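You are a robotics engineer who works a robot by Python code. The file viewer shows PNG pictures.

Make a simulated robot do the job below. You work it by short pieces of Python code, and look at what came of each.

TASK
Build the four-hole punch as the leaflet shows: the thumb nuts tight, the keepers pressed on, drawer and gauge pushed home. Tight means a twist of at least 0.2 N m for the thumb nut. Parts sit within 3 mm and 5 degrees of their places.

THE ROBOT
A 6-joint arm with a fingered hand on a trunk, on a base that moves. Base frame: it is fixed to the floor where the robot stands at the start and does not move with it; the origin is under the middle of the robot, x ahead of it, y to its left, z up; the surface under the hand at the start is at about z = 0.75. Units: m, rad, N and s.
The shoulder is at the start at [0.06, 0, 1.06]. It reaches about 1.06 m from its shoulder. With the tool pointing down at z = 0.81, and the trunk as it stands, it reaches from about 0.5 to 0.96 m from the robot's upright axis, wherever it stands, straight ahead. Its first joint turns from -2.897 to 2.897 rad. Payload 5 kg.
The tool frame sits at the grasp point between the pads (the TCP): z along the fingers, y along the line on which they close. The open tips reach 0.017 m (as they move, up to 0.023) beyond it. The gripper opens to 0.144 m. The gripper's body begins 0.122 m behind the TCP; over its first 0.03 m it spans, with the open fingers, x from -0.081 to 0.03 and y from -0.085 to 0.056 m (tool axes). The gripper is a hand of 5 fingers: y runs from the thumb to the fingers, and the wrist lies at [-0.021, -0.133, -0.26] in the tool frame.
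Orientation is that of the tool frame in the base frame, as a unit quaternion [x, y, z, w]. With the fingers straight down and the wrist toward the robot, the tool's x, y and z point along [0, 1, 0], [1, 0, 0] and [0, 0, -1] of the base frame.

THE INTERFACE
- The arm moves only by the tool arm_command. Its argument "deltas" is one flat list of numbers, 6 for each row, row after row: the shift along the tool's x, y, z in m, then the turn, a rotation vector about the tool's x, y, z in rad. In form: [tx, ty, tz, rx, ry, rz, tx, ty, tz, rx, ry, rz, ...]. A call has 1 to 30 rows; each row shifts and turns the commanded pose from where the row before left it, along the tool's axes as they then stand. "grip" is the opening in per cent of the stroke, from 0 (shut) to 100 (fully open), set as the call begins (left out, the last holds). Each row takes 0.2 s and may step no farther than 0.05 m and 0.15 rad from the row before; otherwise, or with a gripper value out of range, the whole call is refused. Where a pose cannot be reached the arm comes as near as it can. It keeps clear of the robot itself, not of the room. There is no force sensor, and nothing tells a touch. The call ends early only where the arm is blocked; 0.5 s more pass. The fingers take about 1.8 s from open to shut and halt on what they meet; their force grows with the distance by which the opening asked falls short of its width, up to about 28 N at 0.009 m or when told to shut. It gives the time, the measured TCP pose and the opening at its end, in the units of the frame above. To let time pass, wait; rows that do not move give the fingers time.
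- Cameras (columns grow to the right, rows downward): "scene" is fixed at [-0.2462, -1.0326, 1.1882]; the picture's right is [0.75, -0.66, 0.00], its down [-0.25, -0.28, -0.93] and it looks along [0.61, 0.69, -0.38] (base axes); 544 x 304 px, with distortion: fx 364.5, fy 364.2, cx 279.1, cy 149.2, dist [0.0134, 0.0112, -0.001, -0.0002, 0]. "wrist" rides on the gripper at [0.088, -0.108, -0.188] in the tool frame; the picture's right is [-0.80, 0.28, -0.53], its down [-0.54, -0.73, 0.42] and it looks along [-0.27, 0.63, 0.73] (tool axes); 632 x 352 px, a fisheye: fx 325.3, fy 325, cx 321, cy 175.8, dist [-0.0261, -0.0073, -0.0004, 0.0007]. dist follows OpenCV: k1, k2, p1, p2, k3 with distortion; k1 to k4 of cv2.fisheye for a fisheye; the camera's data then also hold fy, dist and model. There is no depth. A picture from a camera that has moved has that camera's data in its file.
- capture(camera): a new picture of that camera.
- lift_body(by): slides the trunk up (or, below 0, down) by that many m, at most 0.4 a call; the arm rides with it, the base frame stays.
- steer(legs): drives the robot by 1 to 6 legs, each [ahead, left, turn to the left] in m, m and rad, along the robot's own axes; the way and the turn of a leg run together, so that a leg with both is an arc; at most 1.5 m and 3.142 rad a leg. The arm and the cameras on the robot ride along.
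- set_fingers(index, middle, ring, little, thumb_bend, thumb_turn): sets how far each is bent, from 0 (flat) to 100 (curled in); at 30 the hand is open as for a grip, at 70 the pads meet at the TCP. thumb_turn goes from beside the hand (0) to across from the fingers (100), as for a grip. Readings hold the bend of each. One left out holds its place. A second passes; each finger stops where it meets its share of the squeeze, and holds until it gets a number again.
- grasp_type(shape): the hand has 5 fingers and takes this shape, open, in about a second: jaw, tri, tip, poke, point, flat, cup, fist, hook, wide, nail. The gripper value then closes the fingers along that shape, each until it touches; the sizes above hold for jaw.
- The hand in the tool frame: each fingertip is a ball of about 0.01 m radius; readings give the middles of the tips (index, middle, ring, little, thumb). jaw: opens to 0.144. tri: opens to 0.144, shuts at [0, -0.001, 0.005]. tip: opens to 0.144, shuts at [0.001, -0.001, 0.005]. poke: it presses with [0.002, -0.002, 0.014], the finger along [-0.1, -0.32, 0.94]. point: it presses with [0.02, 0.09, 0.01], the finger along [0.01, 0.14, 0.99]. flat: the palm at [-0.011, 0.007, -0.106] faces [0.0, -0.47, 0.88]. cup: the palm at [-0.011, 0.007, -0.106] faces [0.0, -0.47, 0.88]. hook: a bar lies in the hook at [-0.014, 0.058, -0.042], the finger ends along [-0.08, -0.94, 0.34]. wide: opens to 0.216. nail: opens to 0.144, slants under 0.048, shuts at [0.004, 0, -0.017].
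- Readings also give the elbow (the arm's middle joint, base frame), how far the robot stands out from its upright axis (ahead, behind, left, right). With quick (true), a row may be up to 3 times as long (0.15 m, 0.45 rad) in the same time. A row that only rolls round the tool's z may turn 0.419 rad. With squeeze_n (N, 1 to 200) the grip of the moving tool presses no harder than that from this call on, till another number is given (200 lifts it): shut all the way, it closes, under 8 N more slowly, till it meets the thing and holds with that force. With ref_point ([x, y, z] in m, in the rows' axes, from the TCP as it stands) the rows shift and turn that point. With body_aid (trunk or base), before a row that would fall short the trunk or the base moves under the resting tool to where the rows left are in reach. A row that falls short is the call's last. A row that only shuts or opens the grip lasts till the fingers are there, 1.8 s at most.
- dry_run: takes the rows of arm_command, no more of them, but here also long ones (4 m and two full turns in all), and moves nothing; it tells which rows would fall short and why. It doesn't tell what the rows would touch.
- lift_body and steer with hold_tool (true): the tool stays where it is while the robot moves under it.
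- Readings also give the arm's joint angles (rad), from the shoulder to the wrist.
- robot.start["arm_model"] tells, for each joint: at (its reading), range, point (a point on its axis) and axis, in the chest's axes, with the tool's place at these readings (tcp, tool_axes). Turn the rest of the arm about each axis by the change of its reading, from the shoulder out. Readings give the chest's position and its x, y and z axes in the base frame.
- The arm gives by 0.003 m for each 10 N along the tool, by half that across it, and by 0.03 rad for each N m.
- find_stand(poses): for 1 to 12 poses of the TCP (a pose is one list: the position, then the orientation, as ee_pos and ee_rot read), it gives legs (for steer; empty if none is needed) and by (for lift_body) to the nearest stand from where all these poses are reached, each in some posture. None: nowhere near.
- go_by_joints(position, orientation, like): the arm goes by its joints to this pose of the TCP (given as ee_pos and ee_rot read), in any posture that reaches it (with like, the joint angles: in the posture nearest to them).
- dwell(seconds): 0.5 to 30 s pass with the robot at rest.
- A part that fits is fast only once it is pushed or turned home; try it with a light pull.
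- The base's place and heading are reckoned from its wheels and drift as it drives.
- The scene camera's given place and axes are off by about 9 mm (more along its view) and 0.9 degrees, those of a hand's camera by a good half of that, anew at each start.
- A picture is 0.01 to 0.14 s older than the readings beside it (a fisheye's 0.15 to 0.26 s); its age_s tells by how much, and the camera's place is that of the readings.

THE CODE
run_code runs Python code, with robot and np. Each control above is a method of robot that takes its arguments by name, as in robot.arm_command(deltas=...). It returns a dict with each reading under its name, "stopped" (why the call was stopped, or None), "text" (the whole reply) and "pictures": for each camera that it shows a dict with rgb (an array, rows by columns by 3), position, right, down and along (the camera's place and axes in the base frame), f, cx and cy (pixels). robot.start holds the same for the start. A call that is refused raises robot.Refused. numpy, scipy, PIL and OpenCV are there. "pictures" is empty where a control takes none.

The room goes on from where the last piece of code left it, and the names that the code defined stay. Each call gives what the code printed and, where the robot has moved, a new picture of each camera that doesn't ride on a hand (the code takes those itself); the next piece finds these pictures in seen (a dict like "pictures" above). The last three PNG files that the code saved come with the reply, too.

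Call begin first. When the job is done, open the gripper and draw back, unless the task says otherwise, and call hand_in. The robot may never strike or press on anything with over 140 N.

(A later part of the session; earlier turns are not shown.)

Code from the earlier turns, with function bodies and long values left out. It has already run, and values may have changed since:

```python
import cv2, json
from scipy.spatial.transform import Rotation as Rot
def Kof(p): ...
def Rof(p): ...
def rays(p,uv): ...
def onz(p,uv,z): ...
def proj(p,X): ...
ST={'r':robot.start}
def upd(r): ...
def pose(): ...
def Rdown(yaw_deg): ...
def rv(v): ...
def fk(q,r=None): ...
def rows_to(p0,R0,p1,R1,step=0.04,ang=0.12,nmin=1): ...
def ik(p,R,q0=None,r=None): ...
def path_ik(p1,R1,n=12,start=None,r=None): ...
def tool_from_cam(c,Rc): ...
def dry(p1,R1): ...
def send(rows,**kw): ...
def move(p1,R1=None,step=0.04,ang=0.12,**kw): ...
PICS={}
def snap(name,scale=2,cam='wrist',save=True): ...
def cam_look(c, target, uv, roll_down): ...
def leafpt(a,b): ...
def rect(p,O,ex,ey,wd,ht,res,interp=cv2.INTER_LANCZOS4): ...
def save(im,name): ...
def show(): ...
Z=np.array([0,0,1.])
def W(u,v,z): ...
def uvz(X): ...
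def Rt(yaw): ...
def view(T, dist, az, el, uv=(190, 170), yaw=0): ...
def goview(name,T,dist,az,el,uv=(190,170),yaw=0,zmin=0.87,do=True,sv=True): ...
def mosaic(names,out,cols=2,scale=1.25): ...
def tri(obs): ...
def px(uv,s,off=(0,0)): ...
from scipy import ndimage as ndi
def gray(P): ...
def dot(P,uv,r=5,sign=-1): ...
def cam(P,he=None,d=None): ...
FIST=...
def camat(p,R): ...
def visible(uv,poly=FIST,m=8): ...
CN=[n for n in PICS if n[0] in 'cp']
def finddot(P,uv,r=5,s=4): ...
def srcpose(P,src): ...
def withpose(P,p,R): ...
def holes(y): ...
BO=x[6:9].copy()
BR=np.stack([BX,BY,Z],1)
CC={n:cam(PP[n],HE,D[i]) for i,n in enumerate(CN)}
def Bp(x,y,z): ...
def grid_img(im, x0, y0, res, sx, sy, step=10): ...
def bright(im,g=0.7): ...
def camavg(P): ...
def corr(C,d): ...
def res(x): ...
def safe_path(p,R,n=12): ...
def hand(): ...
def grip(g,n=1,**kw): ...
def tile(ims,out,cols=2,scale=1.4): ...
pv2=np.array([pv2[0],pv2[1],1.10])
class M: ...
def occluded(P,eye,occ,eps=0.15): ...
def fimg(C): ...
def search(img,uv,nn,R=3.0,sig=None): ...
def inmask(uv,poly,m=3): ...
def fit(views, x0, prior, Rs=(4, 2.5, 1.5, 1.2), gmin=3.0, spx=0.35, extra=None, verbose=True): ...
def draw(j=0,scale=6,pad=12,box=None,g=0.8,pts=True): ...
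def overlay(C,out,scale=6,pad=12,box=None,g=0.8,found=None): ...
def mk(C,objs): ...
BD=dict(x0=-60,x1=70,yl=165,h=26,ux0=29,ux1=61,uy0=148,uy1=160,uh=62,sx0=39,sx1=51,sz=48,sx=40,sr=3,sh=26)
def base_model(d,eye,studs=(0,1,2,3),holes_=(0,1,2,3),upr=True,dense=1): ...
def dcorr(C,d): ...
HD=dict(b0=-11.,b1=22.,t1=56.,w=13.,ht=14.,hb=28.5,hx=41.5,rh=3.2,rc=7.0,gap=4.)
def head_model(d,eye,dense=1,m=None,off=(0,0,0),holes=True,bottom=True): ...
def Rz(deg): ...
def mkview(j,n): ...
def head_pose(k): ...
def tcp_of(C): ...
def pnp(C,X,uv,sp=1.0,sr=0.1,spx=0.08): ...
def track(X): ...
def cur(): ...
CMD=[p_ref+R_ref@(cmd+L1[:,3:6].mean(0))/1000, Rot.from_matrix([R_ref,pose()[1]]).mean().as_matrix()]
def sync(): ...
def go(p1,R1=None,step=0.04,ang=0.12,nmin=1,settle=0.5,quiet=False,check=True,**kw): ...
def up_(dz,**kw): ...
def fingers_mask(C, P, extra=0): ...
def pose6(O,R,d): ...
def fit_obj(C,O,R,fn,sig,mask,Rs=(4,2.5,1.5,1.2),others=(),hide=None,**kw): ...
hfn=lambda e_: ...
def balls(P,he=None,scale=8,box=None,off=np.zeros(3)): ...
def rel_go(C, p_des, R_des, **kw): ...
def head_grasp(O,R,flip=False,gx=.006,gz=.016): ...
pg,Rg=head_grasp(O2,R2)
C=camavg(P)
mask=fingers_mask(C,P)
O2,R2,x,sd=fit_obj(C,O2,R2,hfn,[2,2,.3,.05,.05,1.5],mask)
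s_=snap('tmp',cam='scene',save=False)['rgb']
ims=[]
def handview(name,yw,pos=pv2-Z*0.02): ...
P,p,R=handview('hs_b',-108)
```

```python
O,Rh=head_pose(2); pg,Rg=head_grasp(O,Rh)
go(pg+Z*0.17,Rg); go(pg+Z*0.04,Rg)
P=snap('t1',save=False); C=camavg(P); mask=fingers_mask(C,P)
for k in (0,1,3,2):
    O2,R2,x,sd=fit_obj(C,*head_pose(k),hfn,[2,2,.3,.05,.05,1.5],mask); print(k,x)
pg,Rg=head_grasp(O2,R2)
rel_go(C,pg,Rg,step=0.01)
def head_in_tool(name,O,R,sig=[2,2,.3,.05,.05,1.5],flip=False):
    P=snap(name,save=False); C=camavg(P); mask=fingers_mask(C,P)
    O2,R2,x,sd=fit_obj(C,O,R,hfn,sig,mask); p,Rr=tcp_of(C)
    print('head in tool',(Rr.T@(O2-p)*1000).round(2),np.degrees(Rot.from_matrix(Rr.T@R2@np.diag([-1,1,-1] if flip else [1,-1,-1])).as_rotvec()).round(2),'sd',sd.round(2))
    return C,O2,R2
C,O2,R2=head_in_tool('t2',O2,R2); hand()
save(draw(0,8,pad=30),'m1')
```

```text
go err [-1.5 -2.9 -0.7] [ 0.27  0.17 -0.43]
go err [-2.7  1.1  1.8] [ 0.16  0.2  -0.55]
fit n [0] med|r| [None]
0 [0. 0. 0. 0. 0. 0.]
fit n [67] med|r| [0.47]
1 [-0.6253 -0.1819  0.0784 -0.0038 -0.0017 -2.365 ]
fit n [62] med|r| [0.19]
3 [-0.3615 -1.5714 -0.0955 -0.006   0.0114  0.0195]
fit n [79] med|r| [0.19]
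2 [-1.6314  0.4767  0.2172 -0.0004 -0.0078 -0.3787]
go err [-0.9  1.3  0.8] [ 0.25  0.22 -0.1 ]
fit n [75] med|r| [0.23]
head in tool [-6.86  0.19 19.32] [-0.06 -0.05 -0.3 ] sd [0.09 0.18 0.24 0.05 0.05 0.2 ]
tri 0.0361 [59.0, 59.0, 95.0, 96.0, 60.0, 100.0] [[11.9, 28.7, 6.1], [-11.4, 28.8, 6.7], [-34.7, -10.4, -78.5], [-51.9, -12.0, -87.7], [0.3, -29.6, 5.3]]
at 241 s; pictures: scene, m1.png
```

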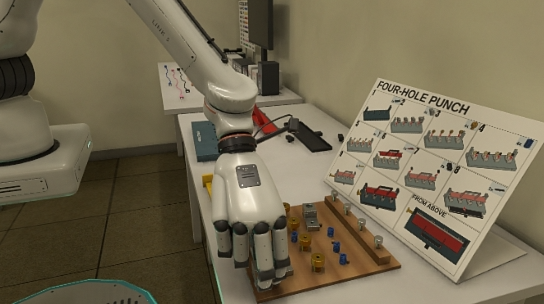

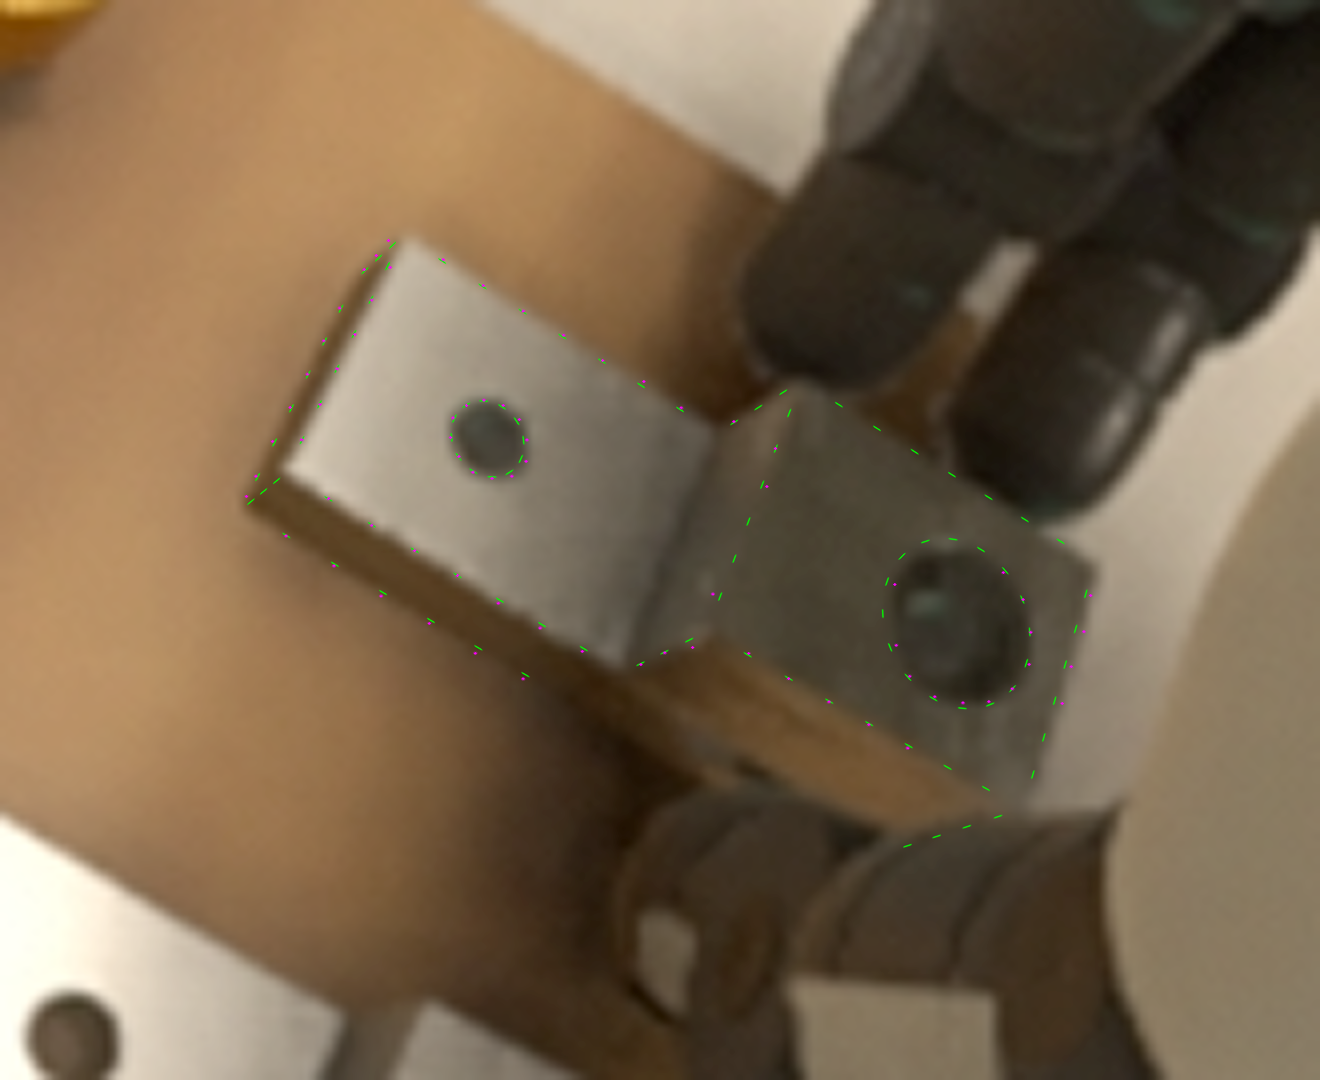

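```python
go(CMD[0]+CMD[1]@np.array([-.0018,0.0008,-0.001]))
grip(0,squeeze_n=20); upd(robot.dwell(seconds=.5)); hand()
C,O2,R2=head_in_tool('t3',O2,R2); im1=draw(0,6,pad=30)
p,R=tcp_of(C); INH=(R.T@(O2-p),R.T@R2)
def held(name,fn,sig,Rs=(4,2.5,1.5,1.2),flip=False,**kw):
    global INH
    P=snap(name,save=False); C=camavg(P); mask=fingers_mask(C,P); p,R=tcp_of(C)
    O2,R2,x,sd=fit_obj(C,p+R@INH[0],R@INH[1],fn,sig,mask,Rs,**kw); INH=(R.T@(O2-p),R.T@R2)
    print('in tool',(INH[0]*1000).round(2),'rot',np.degrees(Rot.from_matrix(INH[1]@np.diag([-1,1,-1] if flip else [1,-1,-1])).as_rotvec()).round(2),'sd',sd.round(2)); return C,O2,R2
up_(0.02,step=.005); hand()
held('t4',hfn,[1,1,1,2,2,2]); tile([im1,draw(0,6,pad=30)],'m1',scale=.8)
```

```text
go err [-1.4  0.7  0.4] [ 0.25  0.22 -0.1 ]
tri 0.0193 [64.0, 64.0, 99.0, 100.0, 65.0, 100.0] [[11.8, 21.0, 6.0], [-12.4, 21.7, 5.7], [-35.3, -9.6, -88.3], [-51.9, -9.6, -96.8], [0.3, -21.0, 3.8]]
fit n [60] med|r| [0.19]
head in tool [-4.46  1.57 20.31] [-0.02 -0.04 -0.43] sd [0.09 0.26 0.27 0.05 0.05 0.32]
go err [-1.5  0.3 -0.8] [ 0.25  0.22 -0.1 ]
tri 0.0192 [64.0, 64.0, 100.0, 100.0, 65.0, 100.0] [[11.8, 21.0, 6.0], [-12.4, 21.7, 5.7], [-36.4, -6.2, -93.7], [-53.2, -8.1, -100.2], [0.3, -21.0, 3.8]]
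fit n [61] med|r| [0.18]
in tool [-4.21  1.   19.33] rot [ 0.69  0.38 -0.92] sd [0.17 0.39 0.45 0.57 0.49 0.34]
at 246 s; pictures: scene, m1.png
```

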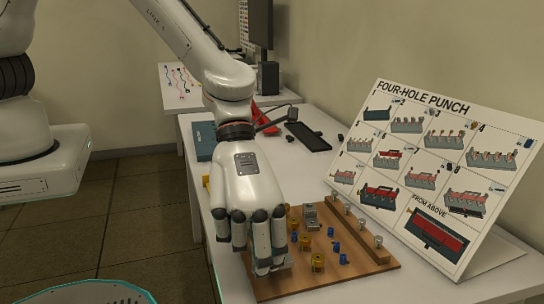

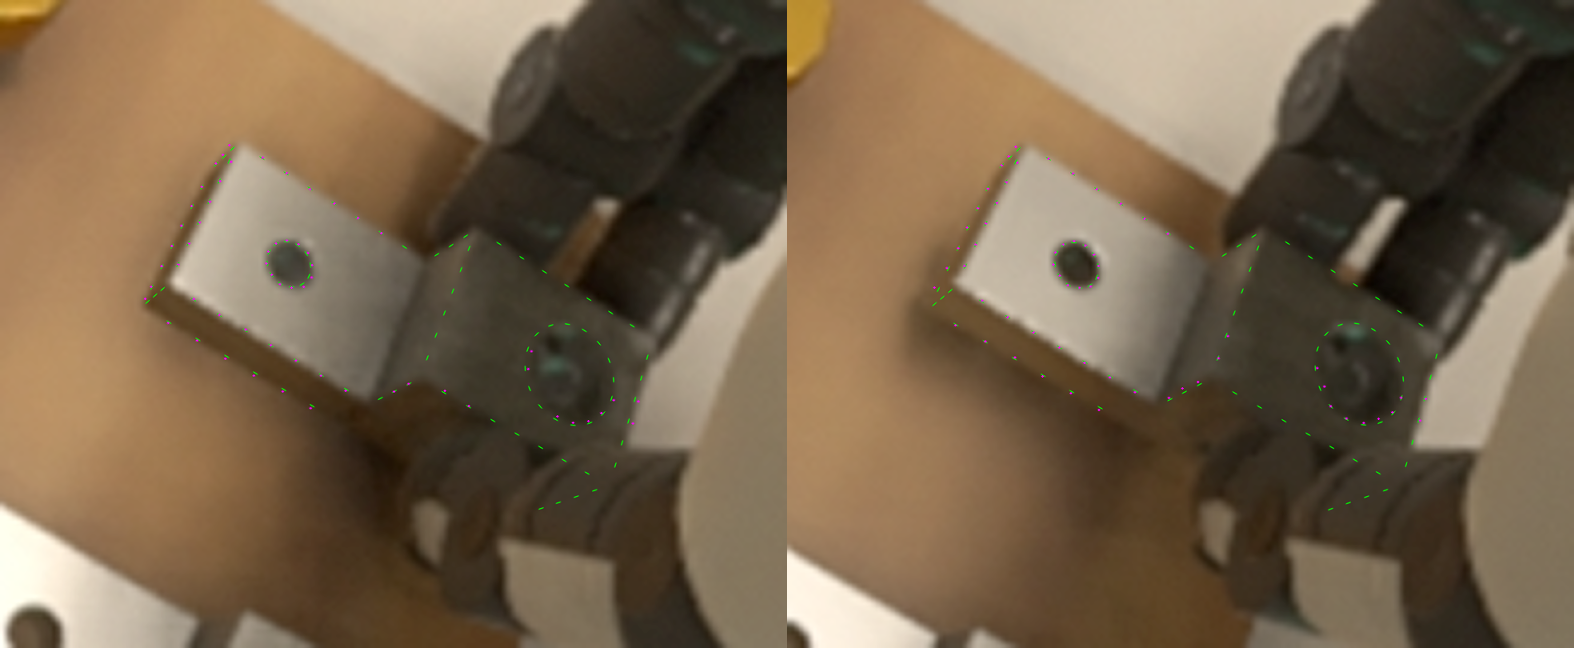

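```python
YS=[120.55,40.18,-40.18,-120.55]
def tool_for(O,R):
    Rr=R@INH[1].T; return O-Rr@INH[0],Rr
def head_target(i,z): return Bp(BD['sx']-HD['hx'],YS[i],z),BR
up_(0.14)
p,R=tool_for(*head_target(0,110)); print(uvz(p),safe_path(p,R))
go(W(0.38,-0.2,0.95),Rt(-90)); go(p,R); go(*tool_for(*head_target(0,40)))
P=snap('t5'); hand(); print(ST['r']['joint angles'])
```

```text
go err [ 0.3 -1.3 -0.9] [ 0.25  0.22 -0.1 ]
[0.3554 0.2382 0.9059] (np.float64(0.0), np.float64(1.0), np.float64(0.3), array([-0.8387,  0.9028,  0.    ,  0.97  , -1.2096,  2.2665,  1.6777]))
go err [ 0.6 -2.3 -0.6] [ 0.36  0.04 -0.15]
go err [ 0.9 -3.4  3.3] [ 0.3   0.21 -0.04]
go err [-1.8  1.   2.3] [ 0.3   0.21 -0.04]
tri 0.02 [64.0, 64.0, 100.0, 100.0, 65.0, 100.0] [[11.9, 21.0, 5.6], [-12.8, 21.0, 4.8], [-36.4, -6.2, -93.7], [-53.2, -8.1, -100.2], [0.1, -21.0, 4.0]]
[-0.834, 0.956, 0.0, 1.038, -1.082, 2.079, 1.831]
at 257 s; pictures: scene, t5.png
```

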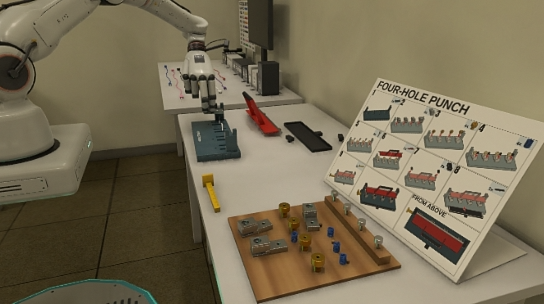

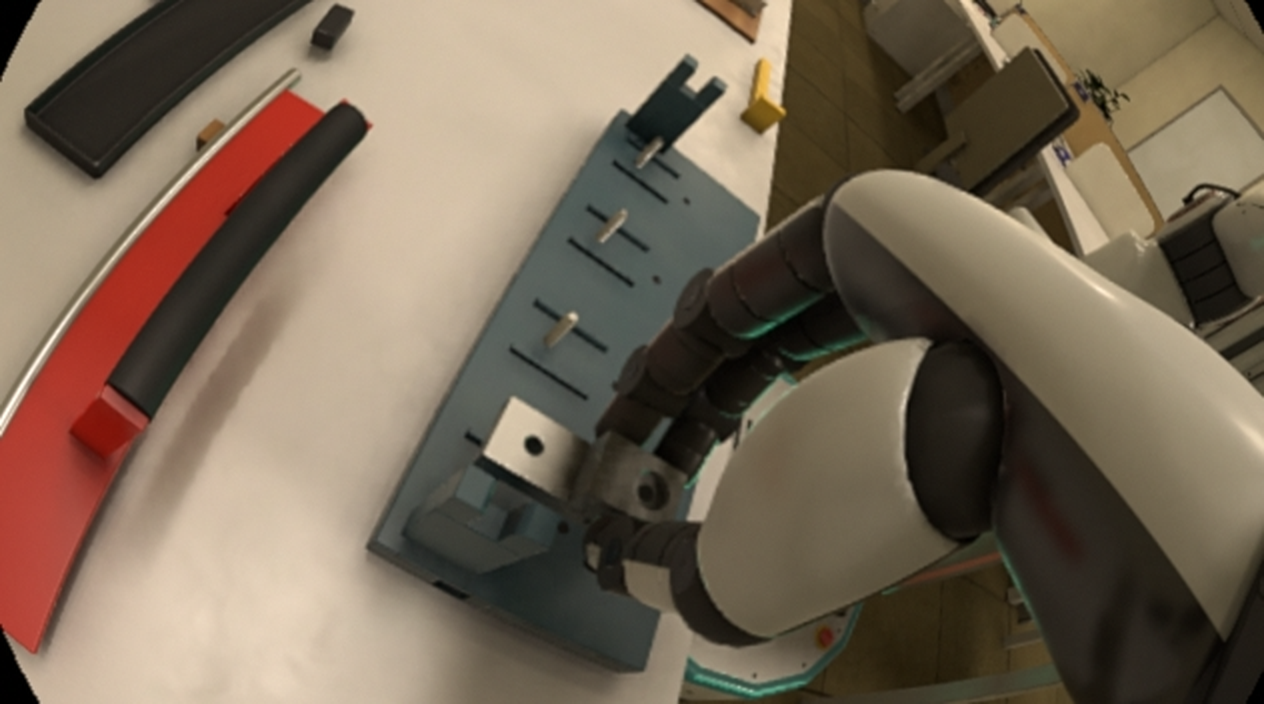

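```python
PLACED=[]   # (origin, rot, modelfn) of parts already on the base
bfn=lambda e_:base_model(BD,e_,dense=2)
def joint(name,fn,sig,Rs=(4,2.5,1.5,1.2),flip=False,bf=None,new=True,csig=(1.5,1.5,1.5,.15,.15,.15),hide=None,update=True,others=None):
    global INH
    P=snap(name,save=False) if new else PICS[name]; C0=camavg(P); mask=fingers_mask(C0,P)
    oth=list(PLACED) if others is None else others
    def v(x):
        C=dcorr(C0,x[:6]); objs=[(BO,BR,bf or bfn)]+oth
        if fn is not None: p,R=tcp_of(C); objs=objs+[(*pose6(p+R@INH[0],R@INH[1],x[6:]),fn)]
        return C,objs,mask
    if hide is not None: v.hide=hide
    sg=np.r_[csig,sig] if fn is not None else np.array(csig)
    x,sd=fit([v],np.zeros(len(sg)),lambda x:x/sg,Rs=Rs); C,objs,_=v(x); p,R=tcp_of(C)
    print('cam corr',x[:6].round(2),'sd',sd[:3].round(2))
    if fn is None: return C
    O2,R2,_=objs[-1]
    if update: INH=(R.T@(O2-p),R.T@R2)
    print('in tool',(R.T@(O2-p)*1000).round(2),np.degrees(Rot.from_matrix(R.T@R2@np.diag([-1,1,-1] if flip else [1,-1,-1])).as_rotvec()).round(2),'| on base',inB(O2).round(2),np.degrees(Rot.from_matrix(BR.T@R2).as_rotvec()).round(2),'sd',sd[6:].round(2))
    return C,O2,R2
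def inB(X): return (np.array(X)-BO)@BR*1000
C,O2,R2=joint('t5',hfn,[.6,.6,.6,1,1,1],new=False)
print('hole at',inB(O2+R2@[HD['hx']/1000,0,0]))
save(draw(0,5,g=.7),'m1')
```

```text
fit n [308] med|r| [0.31]
cam corr [-0.77 -1.45 -3.64 -0.24  0.35  0.19] sd [0.13 0.12 0.28]
in tool [-4.33  0.72 19.6 ] [ 0.75 -0.24 -0.9 ] | on base [ -3.03 118.52  38.27] [-0.2   1.18  0.12] sd [0.18 0.29 0.41 0.42 0.5  0.3 ]
hole at [ 38.444  118.6035  37.4172]
at 257 s; pictures: m1.png
```

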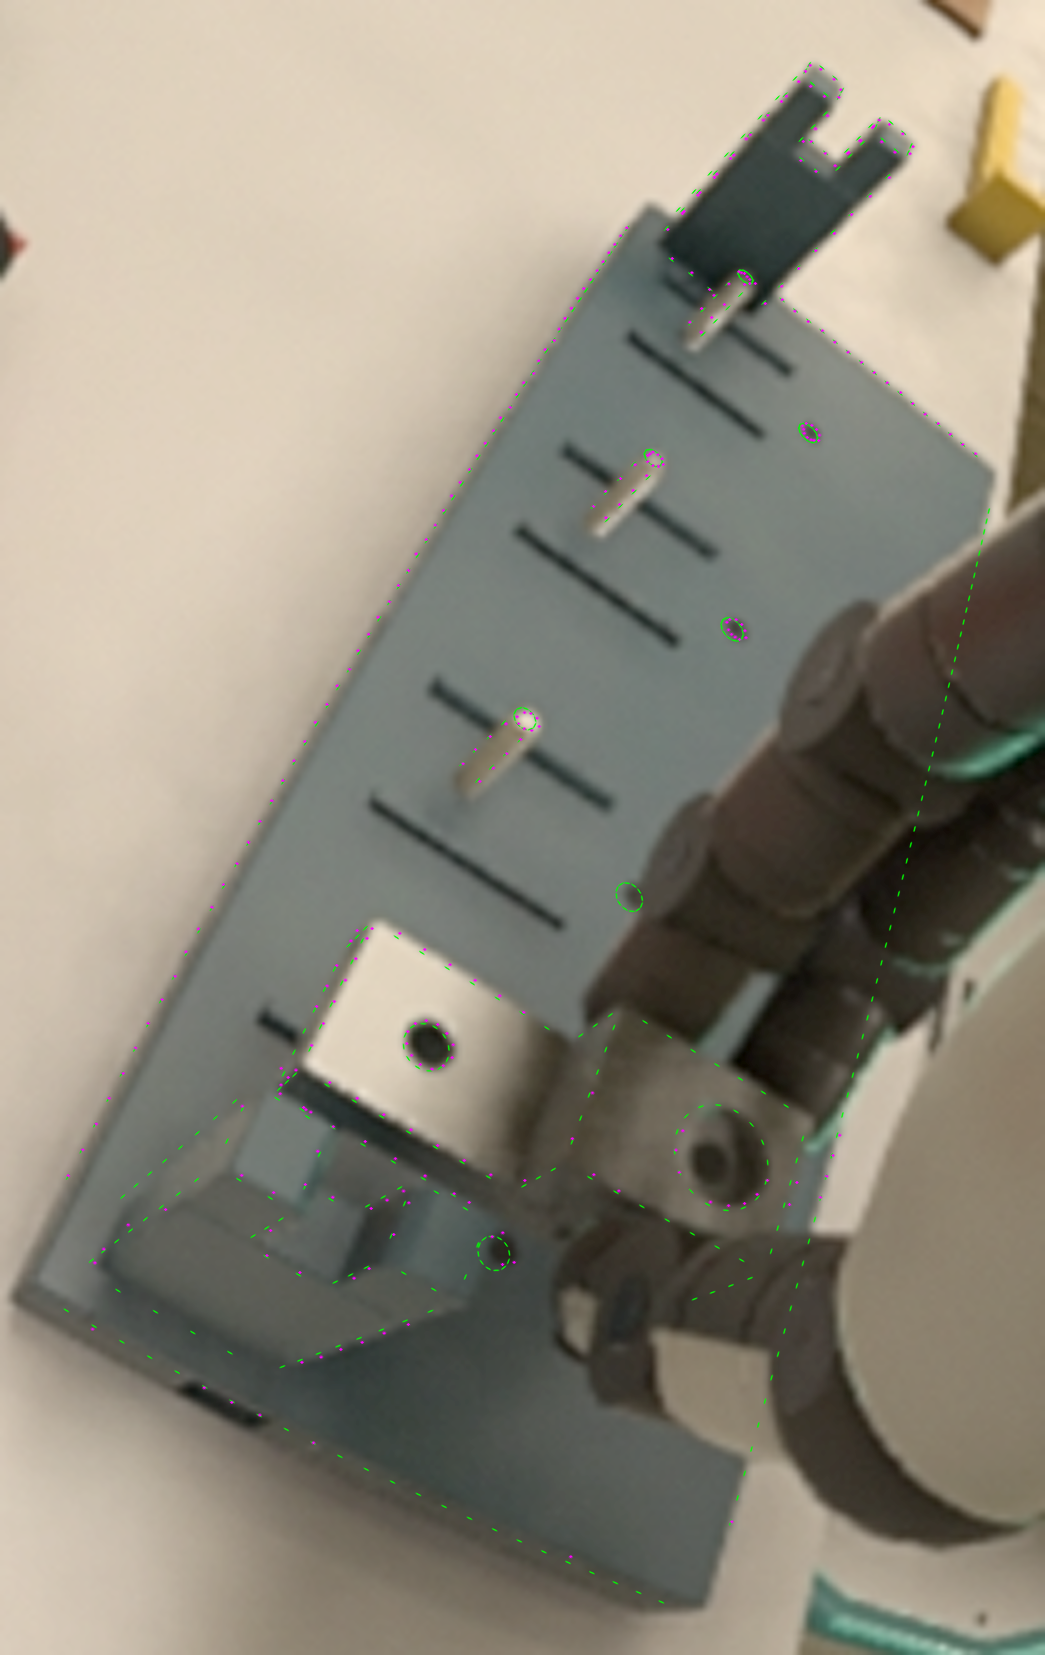

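```python
BD.update(h=26.,ri=14.,ro=16.5,rz=2.,rh=2.7)
def base_model(d,eye,studs=(0,1,2,3),holes_=(0,1,2,3),upr=True,dense=1,ribs=(0,1,2,3)):
    m=M(); x0,x1,yl,h=d['x0'],d['x1'],d['yl'],d['h']; m.box((x0,-yl,-h),(x1,yl,0),edges=False)
    # each side: only the outline (the lower edge where that side faces the camera)
    m.seg((x0,-yl,-h*(eye[0]<x0)),(x0,yl,-h*(eye[0]<x0)),30*dense,'front',.03) if d.get('front',1) else None
    m.seg((x1,-yl,-h*(eye[0]>x1)),(x1,yl,-h*(eye[0]>x1)),30*dense,'rear',.03)
    for s_ in(1,-1): m.seg((x0,s_*yl,-h*(s_*eye[1]>yl)),(x1,s_*yl,-h*(s_*eye[1]>yl)),12*dense,'side',.04)
    for i,y in enumerate(YS):
        if i in holes_: m.circ((0,y,0),d['rh'],16,'hole')
        if i in studs: m.cyl((d['sx'],y,0),d['sr'],0,d['sh'],eye,8,0,'stud',bot=False)
        if i in ribs:
          for s_ in(1,-1):
            ya,yb=sorted((y+s_*d['ri'],y+s_*d['ro'])); yy=yb if eye[1]>y+s_*15 else ya
            m.seg((14,yy,d['rz']/2),(55,yy,d['rz']/2),6*dense,'rib' if abs(eye[1]-yy)>0.35*eye[2] else 'off')
    for s_ in((1,-1) if upr else()):
        ya,yb=sorted((s_*d['uy0'],s_*d['uy1']))
        m.box((d['ux0'],ya,0),(d['ux1'],yb,d['sz']),edges=False)
        m.box((d['ux0'],ya,0),(d['sx0'],yb,d['uh']),edges=False); m.box((d['sx1'],ya,0),(d['ux1'],yb,d['uh']),edges=False)
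        for y in(ya,yb):
            for xx in(d['ux0'],d['ux1']): m.seg((xx,y,0),(xx,y,d['uh']),8,'up',.05)
            for xx in(d['sx0'],d['sx1']): m.seg((xx,y,d['sz']),(xx,y,d['uh']),3,'up',.1)
            m.seg((d['ux0'],y,d['uh']),(d['sx0'],y,d['uh']),2,'up',.1); m.seg((d['sx1'],y,d['uh']),(d['ux1'],y,d['uh']),2,'up',.1); m.seg((d['sx0'],y,d['sz']),(d['sx1'],y,d['sz']),2,'up',.1)
            m.seg((d['ux0'],y,0),(d['ux1'],y,0),4,'up',.1)
        for xx,zz in((d['ux0'],d['uh']),(d['sx0'],d['uh']),(d['sx1'],d['uh']),(d['ux1'],d['uh'])): m.seg((xx,ya,zz),(xx,yb,zz),2,'up',.1)
    return m.done()
def search_valley(img,uv,nn,R=3.0):
    s=np.arange(-R-3,R+3.01,.25); tt=np.c_[-nn[:,1],nn[:,0]]; prof=0
    for k in(-1,0,1):
        X=(uv[:,None,:]+s[None,:,None]*nn[:,None,:]+0.8*k*tt[:,None,:]).astype(np.float32); prof=prof+cv2.remap(img,X[...,0],X[...,1],cv2.INTER_CUBIC).mean(2)/3
    g=ndi.gaussian_filter1d(prof,3.0,axis=1,order=2,mode='nearest')*16
    loc=(g[:,1:-1]>=g[:,:-2])&(g[:,1:-1]>g[:,2:])&(np.abs(s[1:-1])<=R)&(g[:,1:-1]>0)
    sc=np.where(loc,g[:,1:-1]*np.exp(-.5*(s[1:-1]/(R*.9))**2),0); i=sc.argmax(1)+1; k=np.arange(len(uv)); a,b,c=g[k,i-1],g[k,i],g[k,i+1]
    return s[i]+.25*.5*(a-c)/np.minimum(a-2*b+c,-1e-6),np.where(sc.max(1)>0,b,0)
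import inspect
def fit(views,x0,prior,Rs=(4,2.5,1.5,1.2),gmin=3.0,spx=0.35,verbose=True):
    x=np.array(x0,float)
    def world(v,x):
        C,objs,mask=v(x); out=[]
        for O,R,fn in objs:
            eye=R.T@(C['position']-O)*1000; out.append((O,R,fn(eye),eye))
        return C,out,mask
    for Rr in Rs:
        data=[]; eyes=[]
        for v in views:
            C,out,mask=world(v,x); Pw=np.vstack([O+m.P@R.T/1000 for O,R,m,eye in out]); Tw=np.vstack([m.T@R.T for O,R,m,eye in out]); tag=np.concatenate([m.tag for O,R,m,eye in out])
            eyes.append([o[3] for o in out]); vis=tag!='off'
            for O,R,m,eye in out: vis&=~occluded((Pw-O)@R*1000,eye,m.occ)
            uv=proj(C,Pw); t=proj(C,Pw+Tw*1e-4)-uv; L=np.linalg.norm(t,axis=1); t/=np.maximum(L,1e-9)[:,None]; nn=np.c_[-t[:,1],t[:,0]]
            vis&=(L>0.2*np.median(L))&((Pw-C['position'])@C['along']>0.02)
            if C['model']=='fisheye': vis&=inmask(uv,mask)
            else: vis&=(uv[:,0]<538)&(uv[:,1]<298)&(uv[:,0]>5)&(uv[:,1]>5)
            if callable(getattr(v,'hide',None)): vis&=~v.hide(C,Pw,uv,tag)
            idx=np.where(vis)[0]
            if len(idx)==0: data.append((idx,np.zeros((0,2)),np.zeros((0,2)),np.zeros(0),tag[idx])); continue
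            img=fimg(C); off,g=search(img,uv[idx],nn[idx],Rr); rb=tag[idx]=='rib'
            if rb.any(): off[rb],g[rb]=search_valley(img,uv[idx[rb]],nn[idx[rb]],Rr)
            ok=g>gmin; idx=idx[ok]
            data.append((idx,uv[idx]+off[ok,None]*nn[idx],nn[idx],np.sqrt(np.minimum(g[ok]/15,1)),tag[idx]))
        def raw(x,j):
            idx,q,nn=data[j][:3]
            if len(idx)==0: return np.zeros(0)
            C,objs,mask=views[j](x)
            Pw=np.vstack([O+fn(e_).P@R.T/1000 for (O,R,fn),e_ in zip(objs,eyes[j])])[idx]; return ((proj(C,Pw)-q)*nn).sum(1)
        for it in range(3):
            r=[raw(x,j) for j in range(len(views))]; sc=max(0.45,Rr*.3)
            wts=[d[3]/spx/np.sqrt(1+(ri/sc)**2) /np.sqrt(1+(ri/sc/2)**2) for d,ri in zip(data,r)]
            pr=prior(x); Jp=np.zeros((len(pr),len(x))); Jv=[np.zeros((len(ri),len(x))) for ri in r]
            for k in range(len(x)):
                xx=x.copy(); xx[k]+=0.01; Jp[:,k]=(prior(xx)-pr)/.01
                for j,v in enumerate(views):
                    if getattr(v,'dep',None) is None or k in v.dep: Jv[j][:,k]=(raw(xx,j)-r[j])/.01
            Aa=np.vstack([Jj*w_[:,None] for Jj,w_ in zip(Jv,wts)]+[Jp]); b=np.concatenate([ri*w_ for ri,w_ in zip(r,wts)]+[pr])
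            Hh=Aa.T@Aa+1e-6*np.eye(len(x)); dx=-np.linalg.solve(Hh,Aa.T@b); x=x+dx
            if np.abs(dx).max()<0.02: break
    r=[raw(x,j) for j in range(len(views))]; sd=np.sqrt(np.diag(np.linalg.inv(Hh)))
    if verbose: print('fit n',[len(a) for a in r][:8],'med|r|',[round(float(np.median(np.abs(a))),2) if len(a) else None for a in r][:8])
    fit.last=(views,x,data,world,r); return x,sd
bk=list(BD); CC['t5']=camavg(PICS['t5']); VN=[n for n in CN if np.linalg.norm(CC[n]['position']-BO)<0.42][:15]+['t5']
m5=fingers_mask(CC['t5'],PICS['t5'])+[np.array([(235,195),(320,195),(350,250),(290,270),(235,240)],np.float32)]
def mkview(j,n):
    def v(x):
        d=dict(zip(bk,x)); return dcorr(CC[n],x[len(bk)+6*j:]),[(BO,BR,lambda e_:base_model(d,e_))],(FIST if n!='t5' else m5)
    v.dep=set(range(len(bk)))|set(range(len(bk)+6*j,len(bk)+6*j+6)); return v
x0=np.r_[[BD[k] for k in bk],np.zeros(6*len(VN))]; sg=np.tile([.5,.5,.5,.08,.08,.08],len(VN)); sg[-6:]=[1.5,1.5,1.5,.15,.15,.15]
x,sd=fit([mkview(j,n) for j,n in enumerate(VN)],x0,lambda x:np.r_[(x[:len(bk)]-x0[:len(bk)])/5,x[len(bk):]/sg],Rs=(3,2,1.3))
print({k:(round(float(a),2),round(float(b),2)) for k,a,b in zip(bk,x,sd)}); print(x[len(bk):].reshape(-1,6).round(2))
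save(draw(len(VN)-1,5,g=.6),'m1')
```

```text
fit n [215, 308, 245, 278, 227, 281, 312, 290] med|r| [0.12, 0.16, 0.15, 0.12, 0.12, 0.13, 0.13, 0.14]
{'x0': (-60.17, 0.04), 'x1': (69.9, 0.04), 'yl': (165.41, 0.05), 'h': (21.66, 0.46), 'ux0': (28.45, 0.05), 'ux1': (61.88, 0.05), 'uy0': (146.89, 0.04), 'uy1': (158.4, 0.04), 'uh': (68.07, 0.08), 'sx0': (39.11, 0.07), 'sx1': (51.15, 0.07), 'sz': (49.09, 0.13), 'sx': (41.17, 0.04), 'sr': (2.08, 0.02), 'sh': (26.08, 0.09), 'ri': (14.0, 0.1), 'ro': (16.89, 0.11), 'rz': (3.22, 0.35), 'rh': (2.58, 0.01)}
[[ 0.17 -0.04 -0.16 -0.01  0.01  0.03]
 [-0.09  0.12 -0.01  0.04 -0.02 -0.01]
 [-0.13 -0.12 -0.08  0.08  0.07 -0.03]
 [-0.09 -0.03  0.16  0.01 -0.07  0.01]
 [ 0.06  0.05  0.05  0.01  0.09 -0.02]
 [-0.    0.23 -0.05 -0.08 -0.02 -0.02]
 [ 0.34  0.2   0.07 -0.07  0.13  0.  ]
 [ 0.34  0.22 -0.36 -0.1   0.09 -0.06]
 [ 0.1   0.11 -0.45 -0.12  0.04 -0.04]
 [ 0.06 -0.11 -0.59 -0.08  0.02  0.01]
 [-0.12  0.28  0.27 -0.09 -0.02 -0.05]
 [-0.08  0.05  0.17 -0.02 -0.06 -0.  ]
 [-0.12 -0.07  0.2   0.02 -0.07  0.02]
 [-0.1   0.    0.27 -0.   -0.02 -0.  ]
 [ 1.72 -0.64 -1.96 -0.18  0.02 -0.02]]
at 257 s; pictures: m1.png
```

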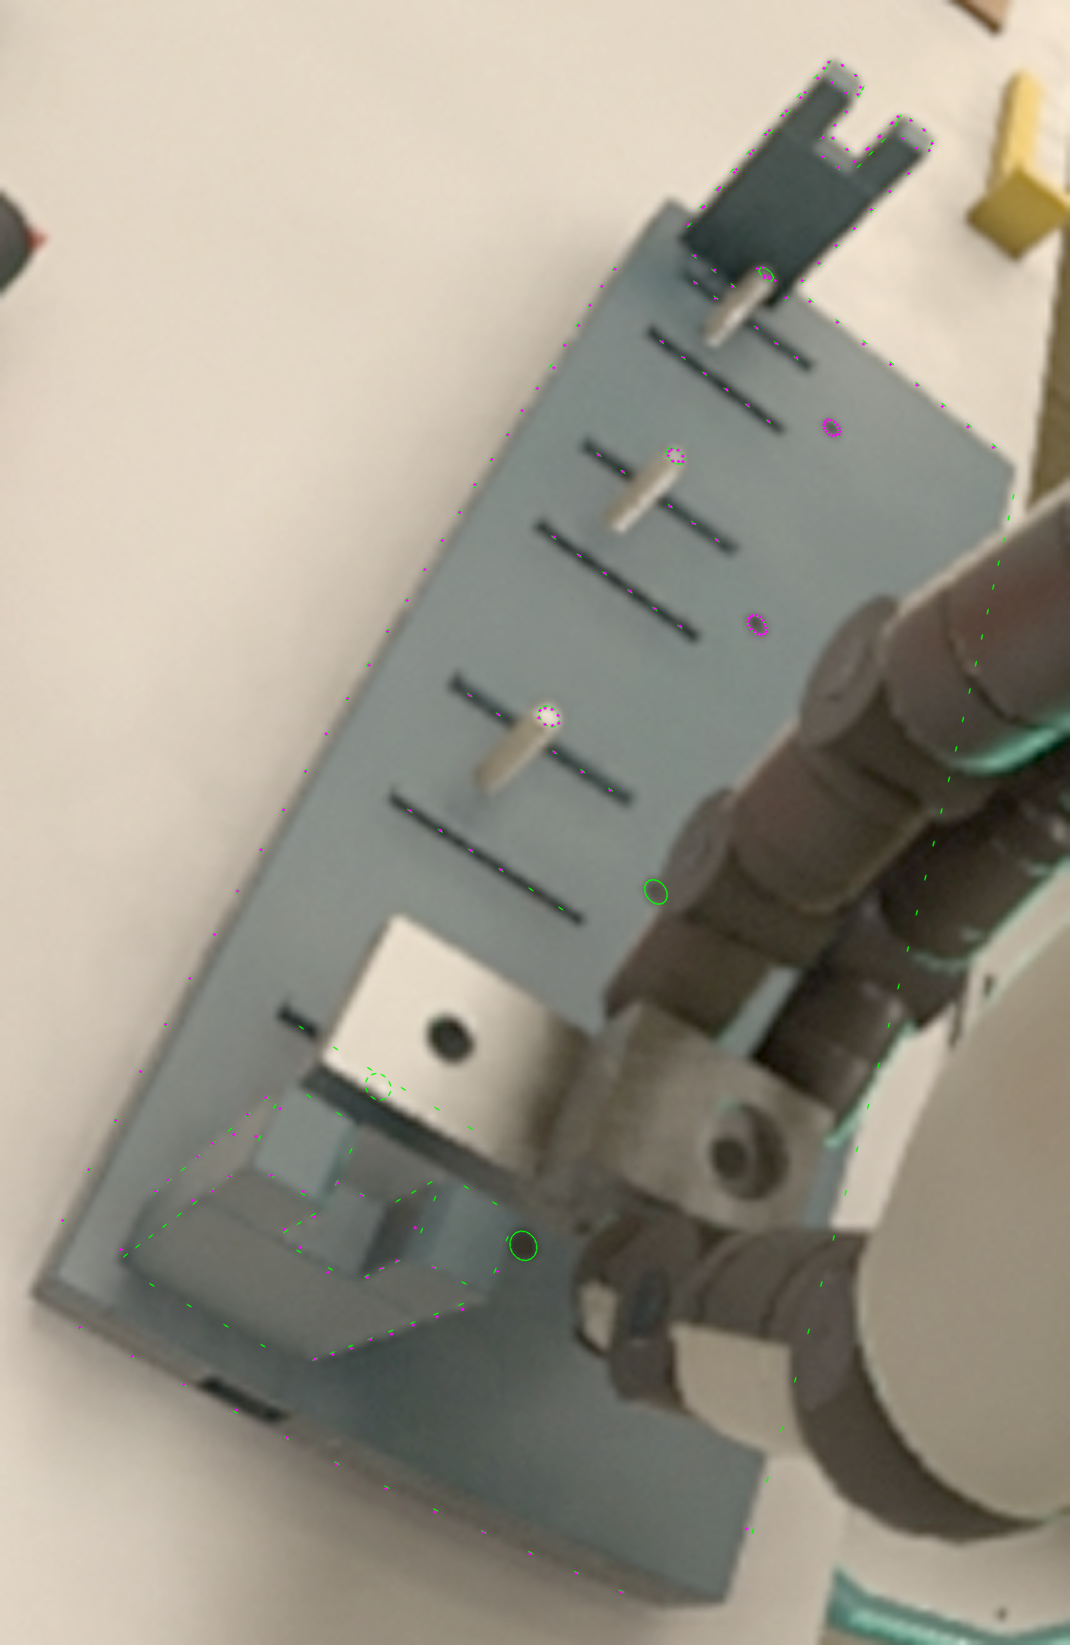

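```python
BD.update(dict(zip(bk,x[:len(bk)]))); BD['front']=0
C,O2,R2=joint('t5',hfn,[.6,.6,.6,1,1,1],new=False)
def hole_at(O,R): return inB(O+R@[HD['hx']/1000,0,0])
print('hole at',hole_at(O2,R2))
rel_go(C,*tool_for(*head_target(0,30.5)),step=.01)
C,O2,R2=joint('t6',hfn,[.4,.4,.4,.5,.5,.5]); print('hole at',hole_at(O2,R2))
save(draw(0,8,g=.7,box=(190,170,370,310)),'m1')
```

```text
fit n [397] med|r| [0.15]
cam corr [ 1.84 -0.54 -1.91 -0.18  0.1  -0.  ] sd [0.11 0.07 0.22]
in tool [-4.4   0.7  19.65] [ 0.79 -0.39 -0.77] | on base [ -1.11 120.59  39.96] [-0.    1.14 -0.2 ] sd [0.18 0.29 0.41 0.42 0.5  0.3 ]
hole at [ 40.3638 120.4504  39.133 ]
go err [ 0.7 -1.7  2.1] [-0.02  0.25 -0.09]
fit n [377] med|r| [0.15]
cam corr [ 0.93 -0.72 -2.45 -0.14  0.01 -0.04] sd [0.1  0.07 0.22]
in tool [-4.48  0.66 19.65] [ 0.96 -0.57 -1.21] | on base [  1.59 120.09  30.38] [ 0.03 -0.07  0.31] sd [0.15 0.23 0.3  0.34 0.37 0.26]
hole at [ 43.0786 120.3166  30.4355]
at 259 s; pictures: scene, m1.png
```

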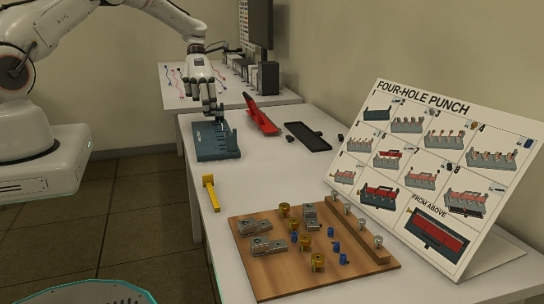

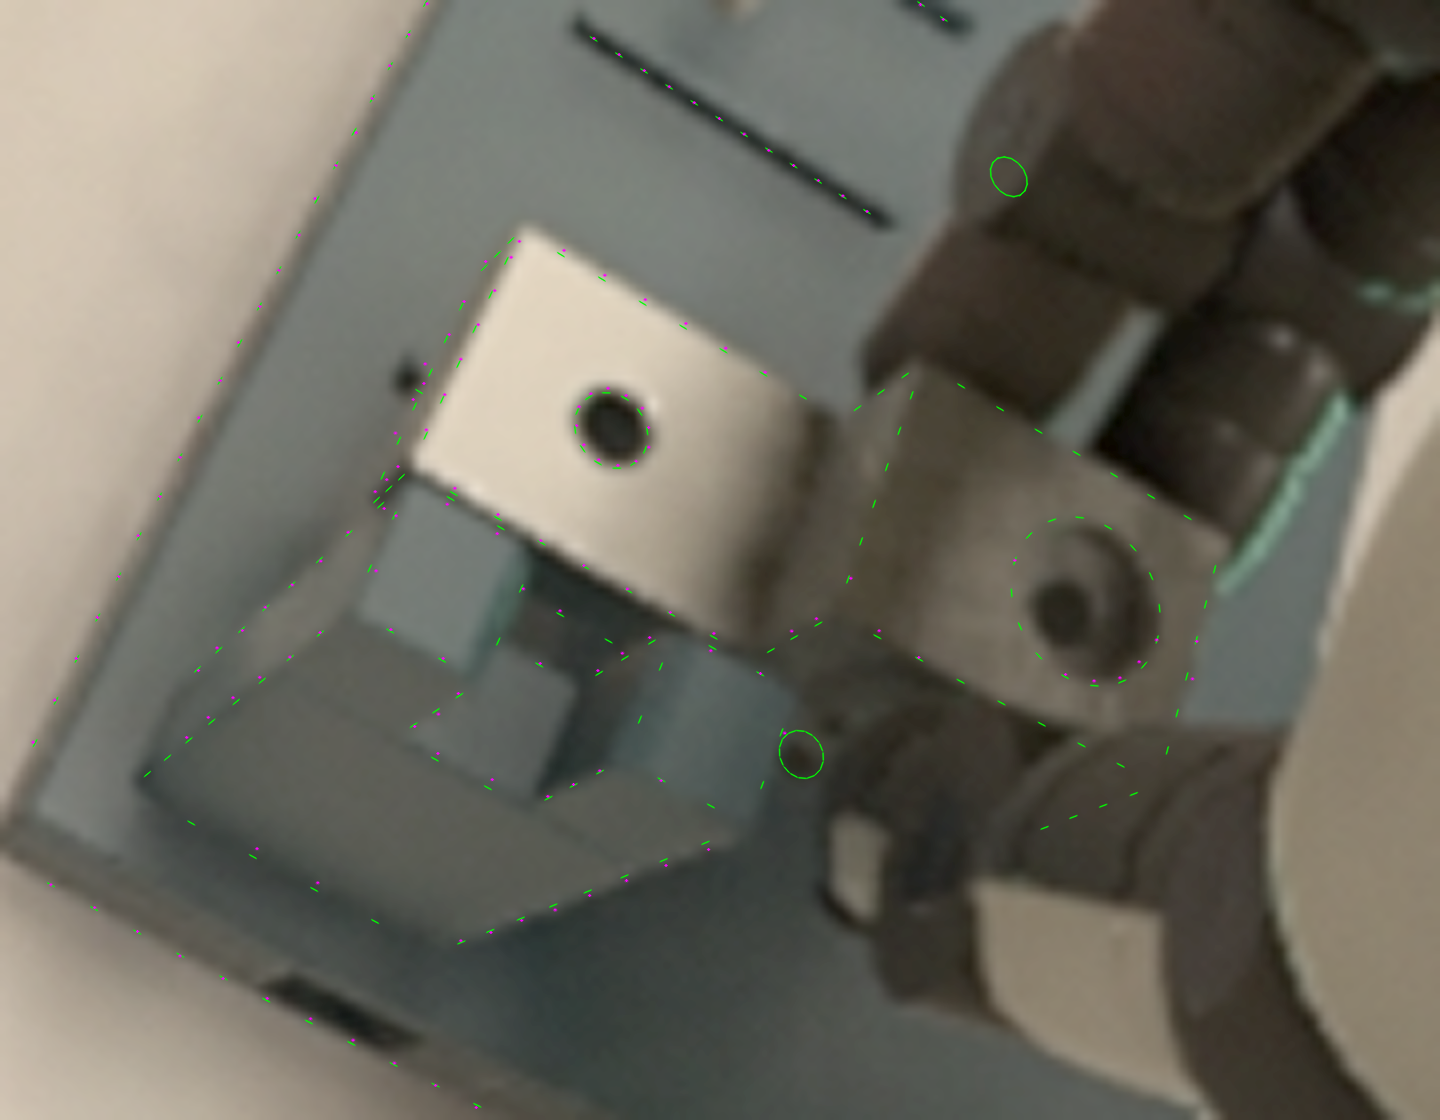

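```python
def lift(dz,settle=0.5):
    r=upd(robot.lift_body(by=float(dz))); CMD[0]=CMD[0]+Z*dz
    if r.get('stopped'): print('!!',r['text'])
    if settle: upd(robot.dwell(seconds=settle))
    return r
import io,contextlib
def quiet(f,*a,**k):
    with contextlib.redirect_stdout(io.StringIO()): return f(*a,**k)
def meas(name='tmp'):
    C,O2,R2=quiet(joint,name,hfn,[.05,.05,.05,.05,.05,.05],update=False); p,R=tcp_of(C)
    print(ST['r']['t'],'hole',hole_at(O2,R2).round(2),'true-cmd',(BR.T@(p-CMD[0])*1000).round(2),'fk-cmd',(BR.T@(cur()[0]-CMD[0])*1000).round(2),ST['r']['joint angles'],ST['r']['chest position'][2]); return C,O2,R2
meas()
for dz in (0.005,0.002,0.001,-0.001,-0.002,-0.005):
    lift(dz); meas()
upd(robot.arm_command(deltas=[0]*6)); upd(robot.dwell(seconds=.5)); meas()
for i in range(8):
    go(CMD[0]+Z*0.002*(-1)**i,quiet=True); meas()
```

```text
258.7 hole [ 43.06 120.33  30.43] true-cmd [ 1.68 -0.69  0.13] fk-cmd [ 0.12 -1.44  1.56] [-0.84, 0.962, 0.0, 1.058, -1.073, 2.037, 1.88] 1.06
259.9 hole [ 42.79 120.8   35.94] true-cmd [ 1.41 -0.23  0.65] fk-cmd [0.49 0.01 3.63] [-0.84, 0.958, 0.0, 1.056, -1.075, 2.042, 1.876] 1.0638
261.2 hole [ 43.26 120.53  37.76] true-cmd [ 1.88 -0.51  0.47] fk-cmd [ 0.1  -0.23  2.77] [-0.84, 0.96, 0.0, 1.056, -1.075, 2.039, 1.878] 1.0662
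262.4 hole [ 42.92 120.82  39.16] true-cmd [ 1.53 -0.21  0.84] fk-cmd [ 0.12 -0.36  3.22] [-0.84, 0.958, 0.0, 1.056, -1.077, 2.042, 1.876] 1.0662
263.6 hole [ 43.08 120.19  37.72] true-cmd [ 1.71 -0.89  0.45] fk-cmd [-0.32 -0.41  2.89] [-0.84, 0.958, 0.0, 1.059, -1.073, 2.037, 1.88] 1.0662
264.7 hole [ 42.74 120.43  35.95] true-cmd [ 1.35 -0.65  0.69] fk-cmd [-0.13 -0.71  2.31] [-0.84, 0.962, 0.0, 1.059, -1.072, 2.033, 1.883] 1.0662
265.8 hole [ 43.09 120.65  30.57] true-cmd [ 1.65 -0.41  0.34] fk-cmd [ 0.5  -0.27  2.37] [-0.84, 0.965, 0.0, 1.056, -1.072, 2.033, 1.883] 1.0622
266.6 hole [ 43.1  120.71  30.69] true-cmd [ 1.67 -0.36  0.46] fk-cmd [0.79 0.1  3.58] [-0.84, 0.963, 0.0, 1.056, -1.072, 2.033, 1.883] 1.0622
267.9 hole [ 43.36 121.17  32.65] true-cmd [1.93 0.08 0.44] fk-cmd [0.98 0.53 3.13] [-0.84, 0.963, 0.0, 1.052, -1.075, 2.039, 1.878] 1.0622
go err [ 0.8 -0.8  3. ] [-0.02  0.25 -0.09]
269.0 hole [ 43.39 120.38  30.23] true-cmd [ 1.96 -0.7   0.02] fk-cmd [ 0.55 -1.46  1.58] [-0.838, 0.965, 0.0, 1.058, -1.07, 2.032, 1.883] 1.0622
269.9 hole [ 43.03 120.77  32.95] true-cmd [ 1.6  -0.34  0.74] fk-cmd [ 0.17 -0.14  2.35] [-0.84, 0.962, 0.0, 1.056, -1.073, 2.037, 1.88] 1.0622
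271.1 hole [ 43.64 120.59  31.28] true-cmd [ 2.25 -0.36  0.96] fk-cmd [ 1.29 -0.69  2.98] [-0.838, 0.965, 0.0, 1.054, -1.072, 2.035, 1.881] 1.0622
272.2 hole [ 44.48 120.74  33.35] true-cmd [ 3.07 -0.22  1.01] fk-cmd [ 2.33 -0.1   2.95] [-0.838, 0.965, 0.0, 1.049, -1.077, 2.04, 1.874] 1.0622
273.2 hole [ 43.93 119.99  31.54] true-cmd [ 2.5  -0.99  1.24] fk-cmd [ 1.51 -0.79  3.56] [-0.838, 0.963, 0.0, 1.056, -1.072, 2.033, 1.881] 1.0622
274.3 hole [ 43.61 120.27  32.8 ] true-cmd [ 2.19 -0.71  0.52] fk-cmd [ 0.89 -1.02  2.32] [-0.838, 0.962, 0.0, 1.056, -1.073, 2.037, 1.878] 1.0622
275.3 hole [ 44.26 119.5   31.05] true-cmd [ 2.82 -1.49  0.76] fk-cmd [ 2.04 -2.25  2.95] [-0.836, 0.963, 0.0, 1.058, -1.072, 2.032, 1.881] 1.0622
at 275 s; pictures: scene
```

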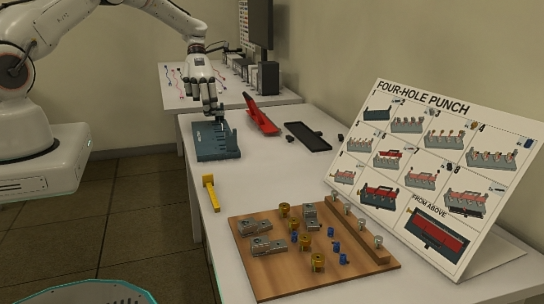

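```python
def servo(measure,Ot,Rt_,ref=np.zeros(3),tol=0.35,tolr=0.5,n=8,tolz=1.3):
    # measure() -> C,O,R of the held part ; brings its point ref (mm, part frame) to the target pose
    for it in range(n):
        C,O,R=measure(); a=O+R@ref/1000; b=Ot+Rt_@ref/1000; er=(b-a); w_=Rot.from_matrix(Rt_@R.T).as_rotvec()
        print(' servo err',(BR.T@er*1000).round(2),np.degrees(BR.T@w_).round(2))
        if np.hypot(*er[:2])<tol/1000 and abs(er[2])<tolz/1000 and np.degrees(np.linalg.norm(w_))<tolr: return C,O,R
        if it==n-1: break
        if np.degrees(np.linalg.norm(w_))<tolr*.6: w_=w_*0
        g=1.0 if np.linalg.norm(er)>0.0015 or it==0 else 0.8
        p,Rr=tcp_of(C); Rd=rv(w_); d=(a+g*er+Rd@(p-a))-p
        if np.linalg.norm(d)<0.0012: go(CMD[0]+Z*0.002,quiet=True,settle=0); d=d-Z*0.002
        go(CMD[0]+d,Rd@CMD[1],step=.01,ang=.05,quiet=True)
    print(' servo: not within tolerance'); return C,O,R
mh=lambda:quiet(joint,'tmp',hfn,[.05,.05,.05,.05,.05,.05],update=False)
HREF=np.array([HD['hx'],0,0])
C,O2,R2=servo(mh,*head_target(0,29.5),HREF)
for dz in (-0.003,-0.002,-0.003):
    lift(dz); C,O2,R2=joint('tmp',hfn,[.3,.3,.3,1,1,1],update=False); print('hole',hole_at(O2,R2).round(2),'true-cmd',(BR.T@(tcp_of(C)[0]-CMD[0])*1000).round(2))
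save(draw(0,8,g=.7,box=(190,170,370,310)),'m1')
```

```text
servo err [-3.06  1.06 -1.57] [-0.03  0.1  -0.3 ]
 servo err [ 1.07 -0.54 -0.21] [-0.03  0.07 -0.12]
 servo err [ 0.43  0.47 -0.03] [0.01 0.09 0.23]
 servo err [-0.37 -0.93  0.41] [0.01 0.04 0.22]
 servo err [ 0.62 -0.53  0.56] [-0.    0.07  0.22]
 servo err [ 0.49 -0.56 -0.12] [0.01 0.07 0.21]
 servo err [-0.17  0.83 -0.58] [0.01 0.02 0.22]
 servo err [-0.44  0.46  0.49] [0.01 0.06 0.23]
 servo: not within tolerance
fit n [374] med|r| [0.16]
cam corr [ 0.45 -1.68 -0.99 -0.21  0.1  -0.02] sd [0.1  0.07 0.22]
in tool [-4.46  0.66 19.69] [-0.01  0.03 -1.09] | on base [ -0.18 120.56  26.36] [-0.96 -0.63 -0.32] sd [0.17 0.23 0.25 0.42 0.47 0.33]
hole [ 41.31 120.33  26.82] true-cmd [ 1.31 -0.52  0.62]
fit n [373] med|r| [0.16]
cam corr [ 0.62 -0.41 -1.32 -0.19  0.1  -0.02] sd [0.09 0.07 0.21]
in tool [-4.33  0.66 19.76] [ 0.54 -0.21 -1.27] | on base [  0.28 120.89  24.18] [-0.4  -0.41 -0.14] sd [0.17 0.23 0.26 0.44 0.48 0.35]
hole [ 41.77 120.79  24.48] true-cmd [ 1.63 -0.19  0.51]
fit n [374] med|r| [0.16]
cam corr [ 1.1  -0.69 -1.56 -0.14  0.15 -0.04] sd [0.1  0.07 0.21]
in tool [-4.45  0.77 19.55] [ 0.45  0.7  -1.03] | on base [ -0.11 120.72  22.62] [-0.55 -1.37 -0.49] sd [0.17 0.23 0.26 0.41 0.43 0.3 ]
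hole [ 41.37 120.37  23.61] true-cmd [ 1.36 -0.25  1.75]
at 289 s; pictures: scene, m1.png
```

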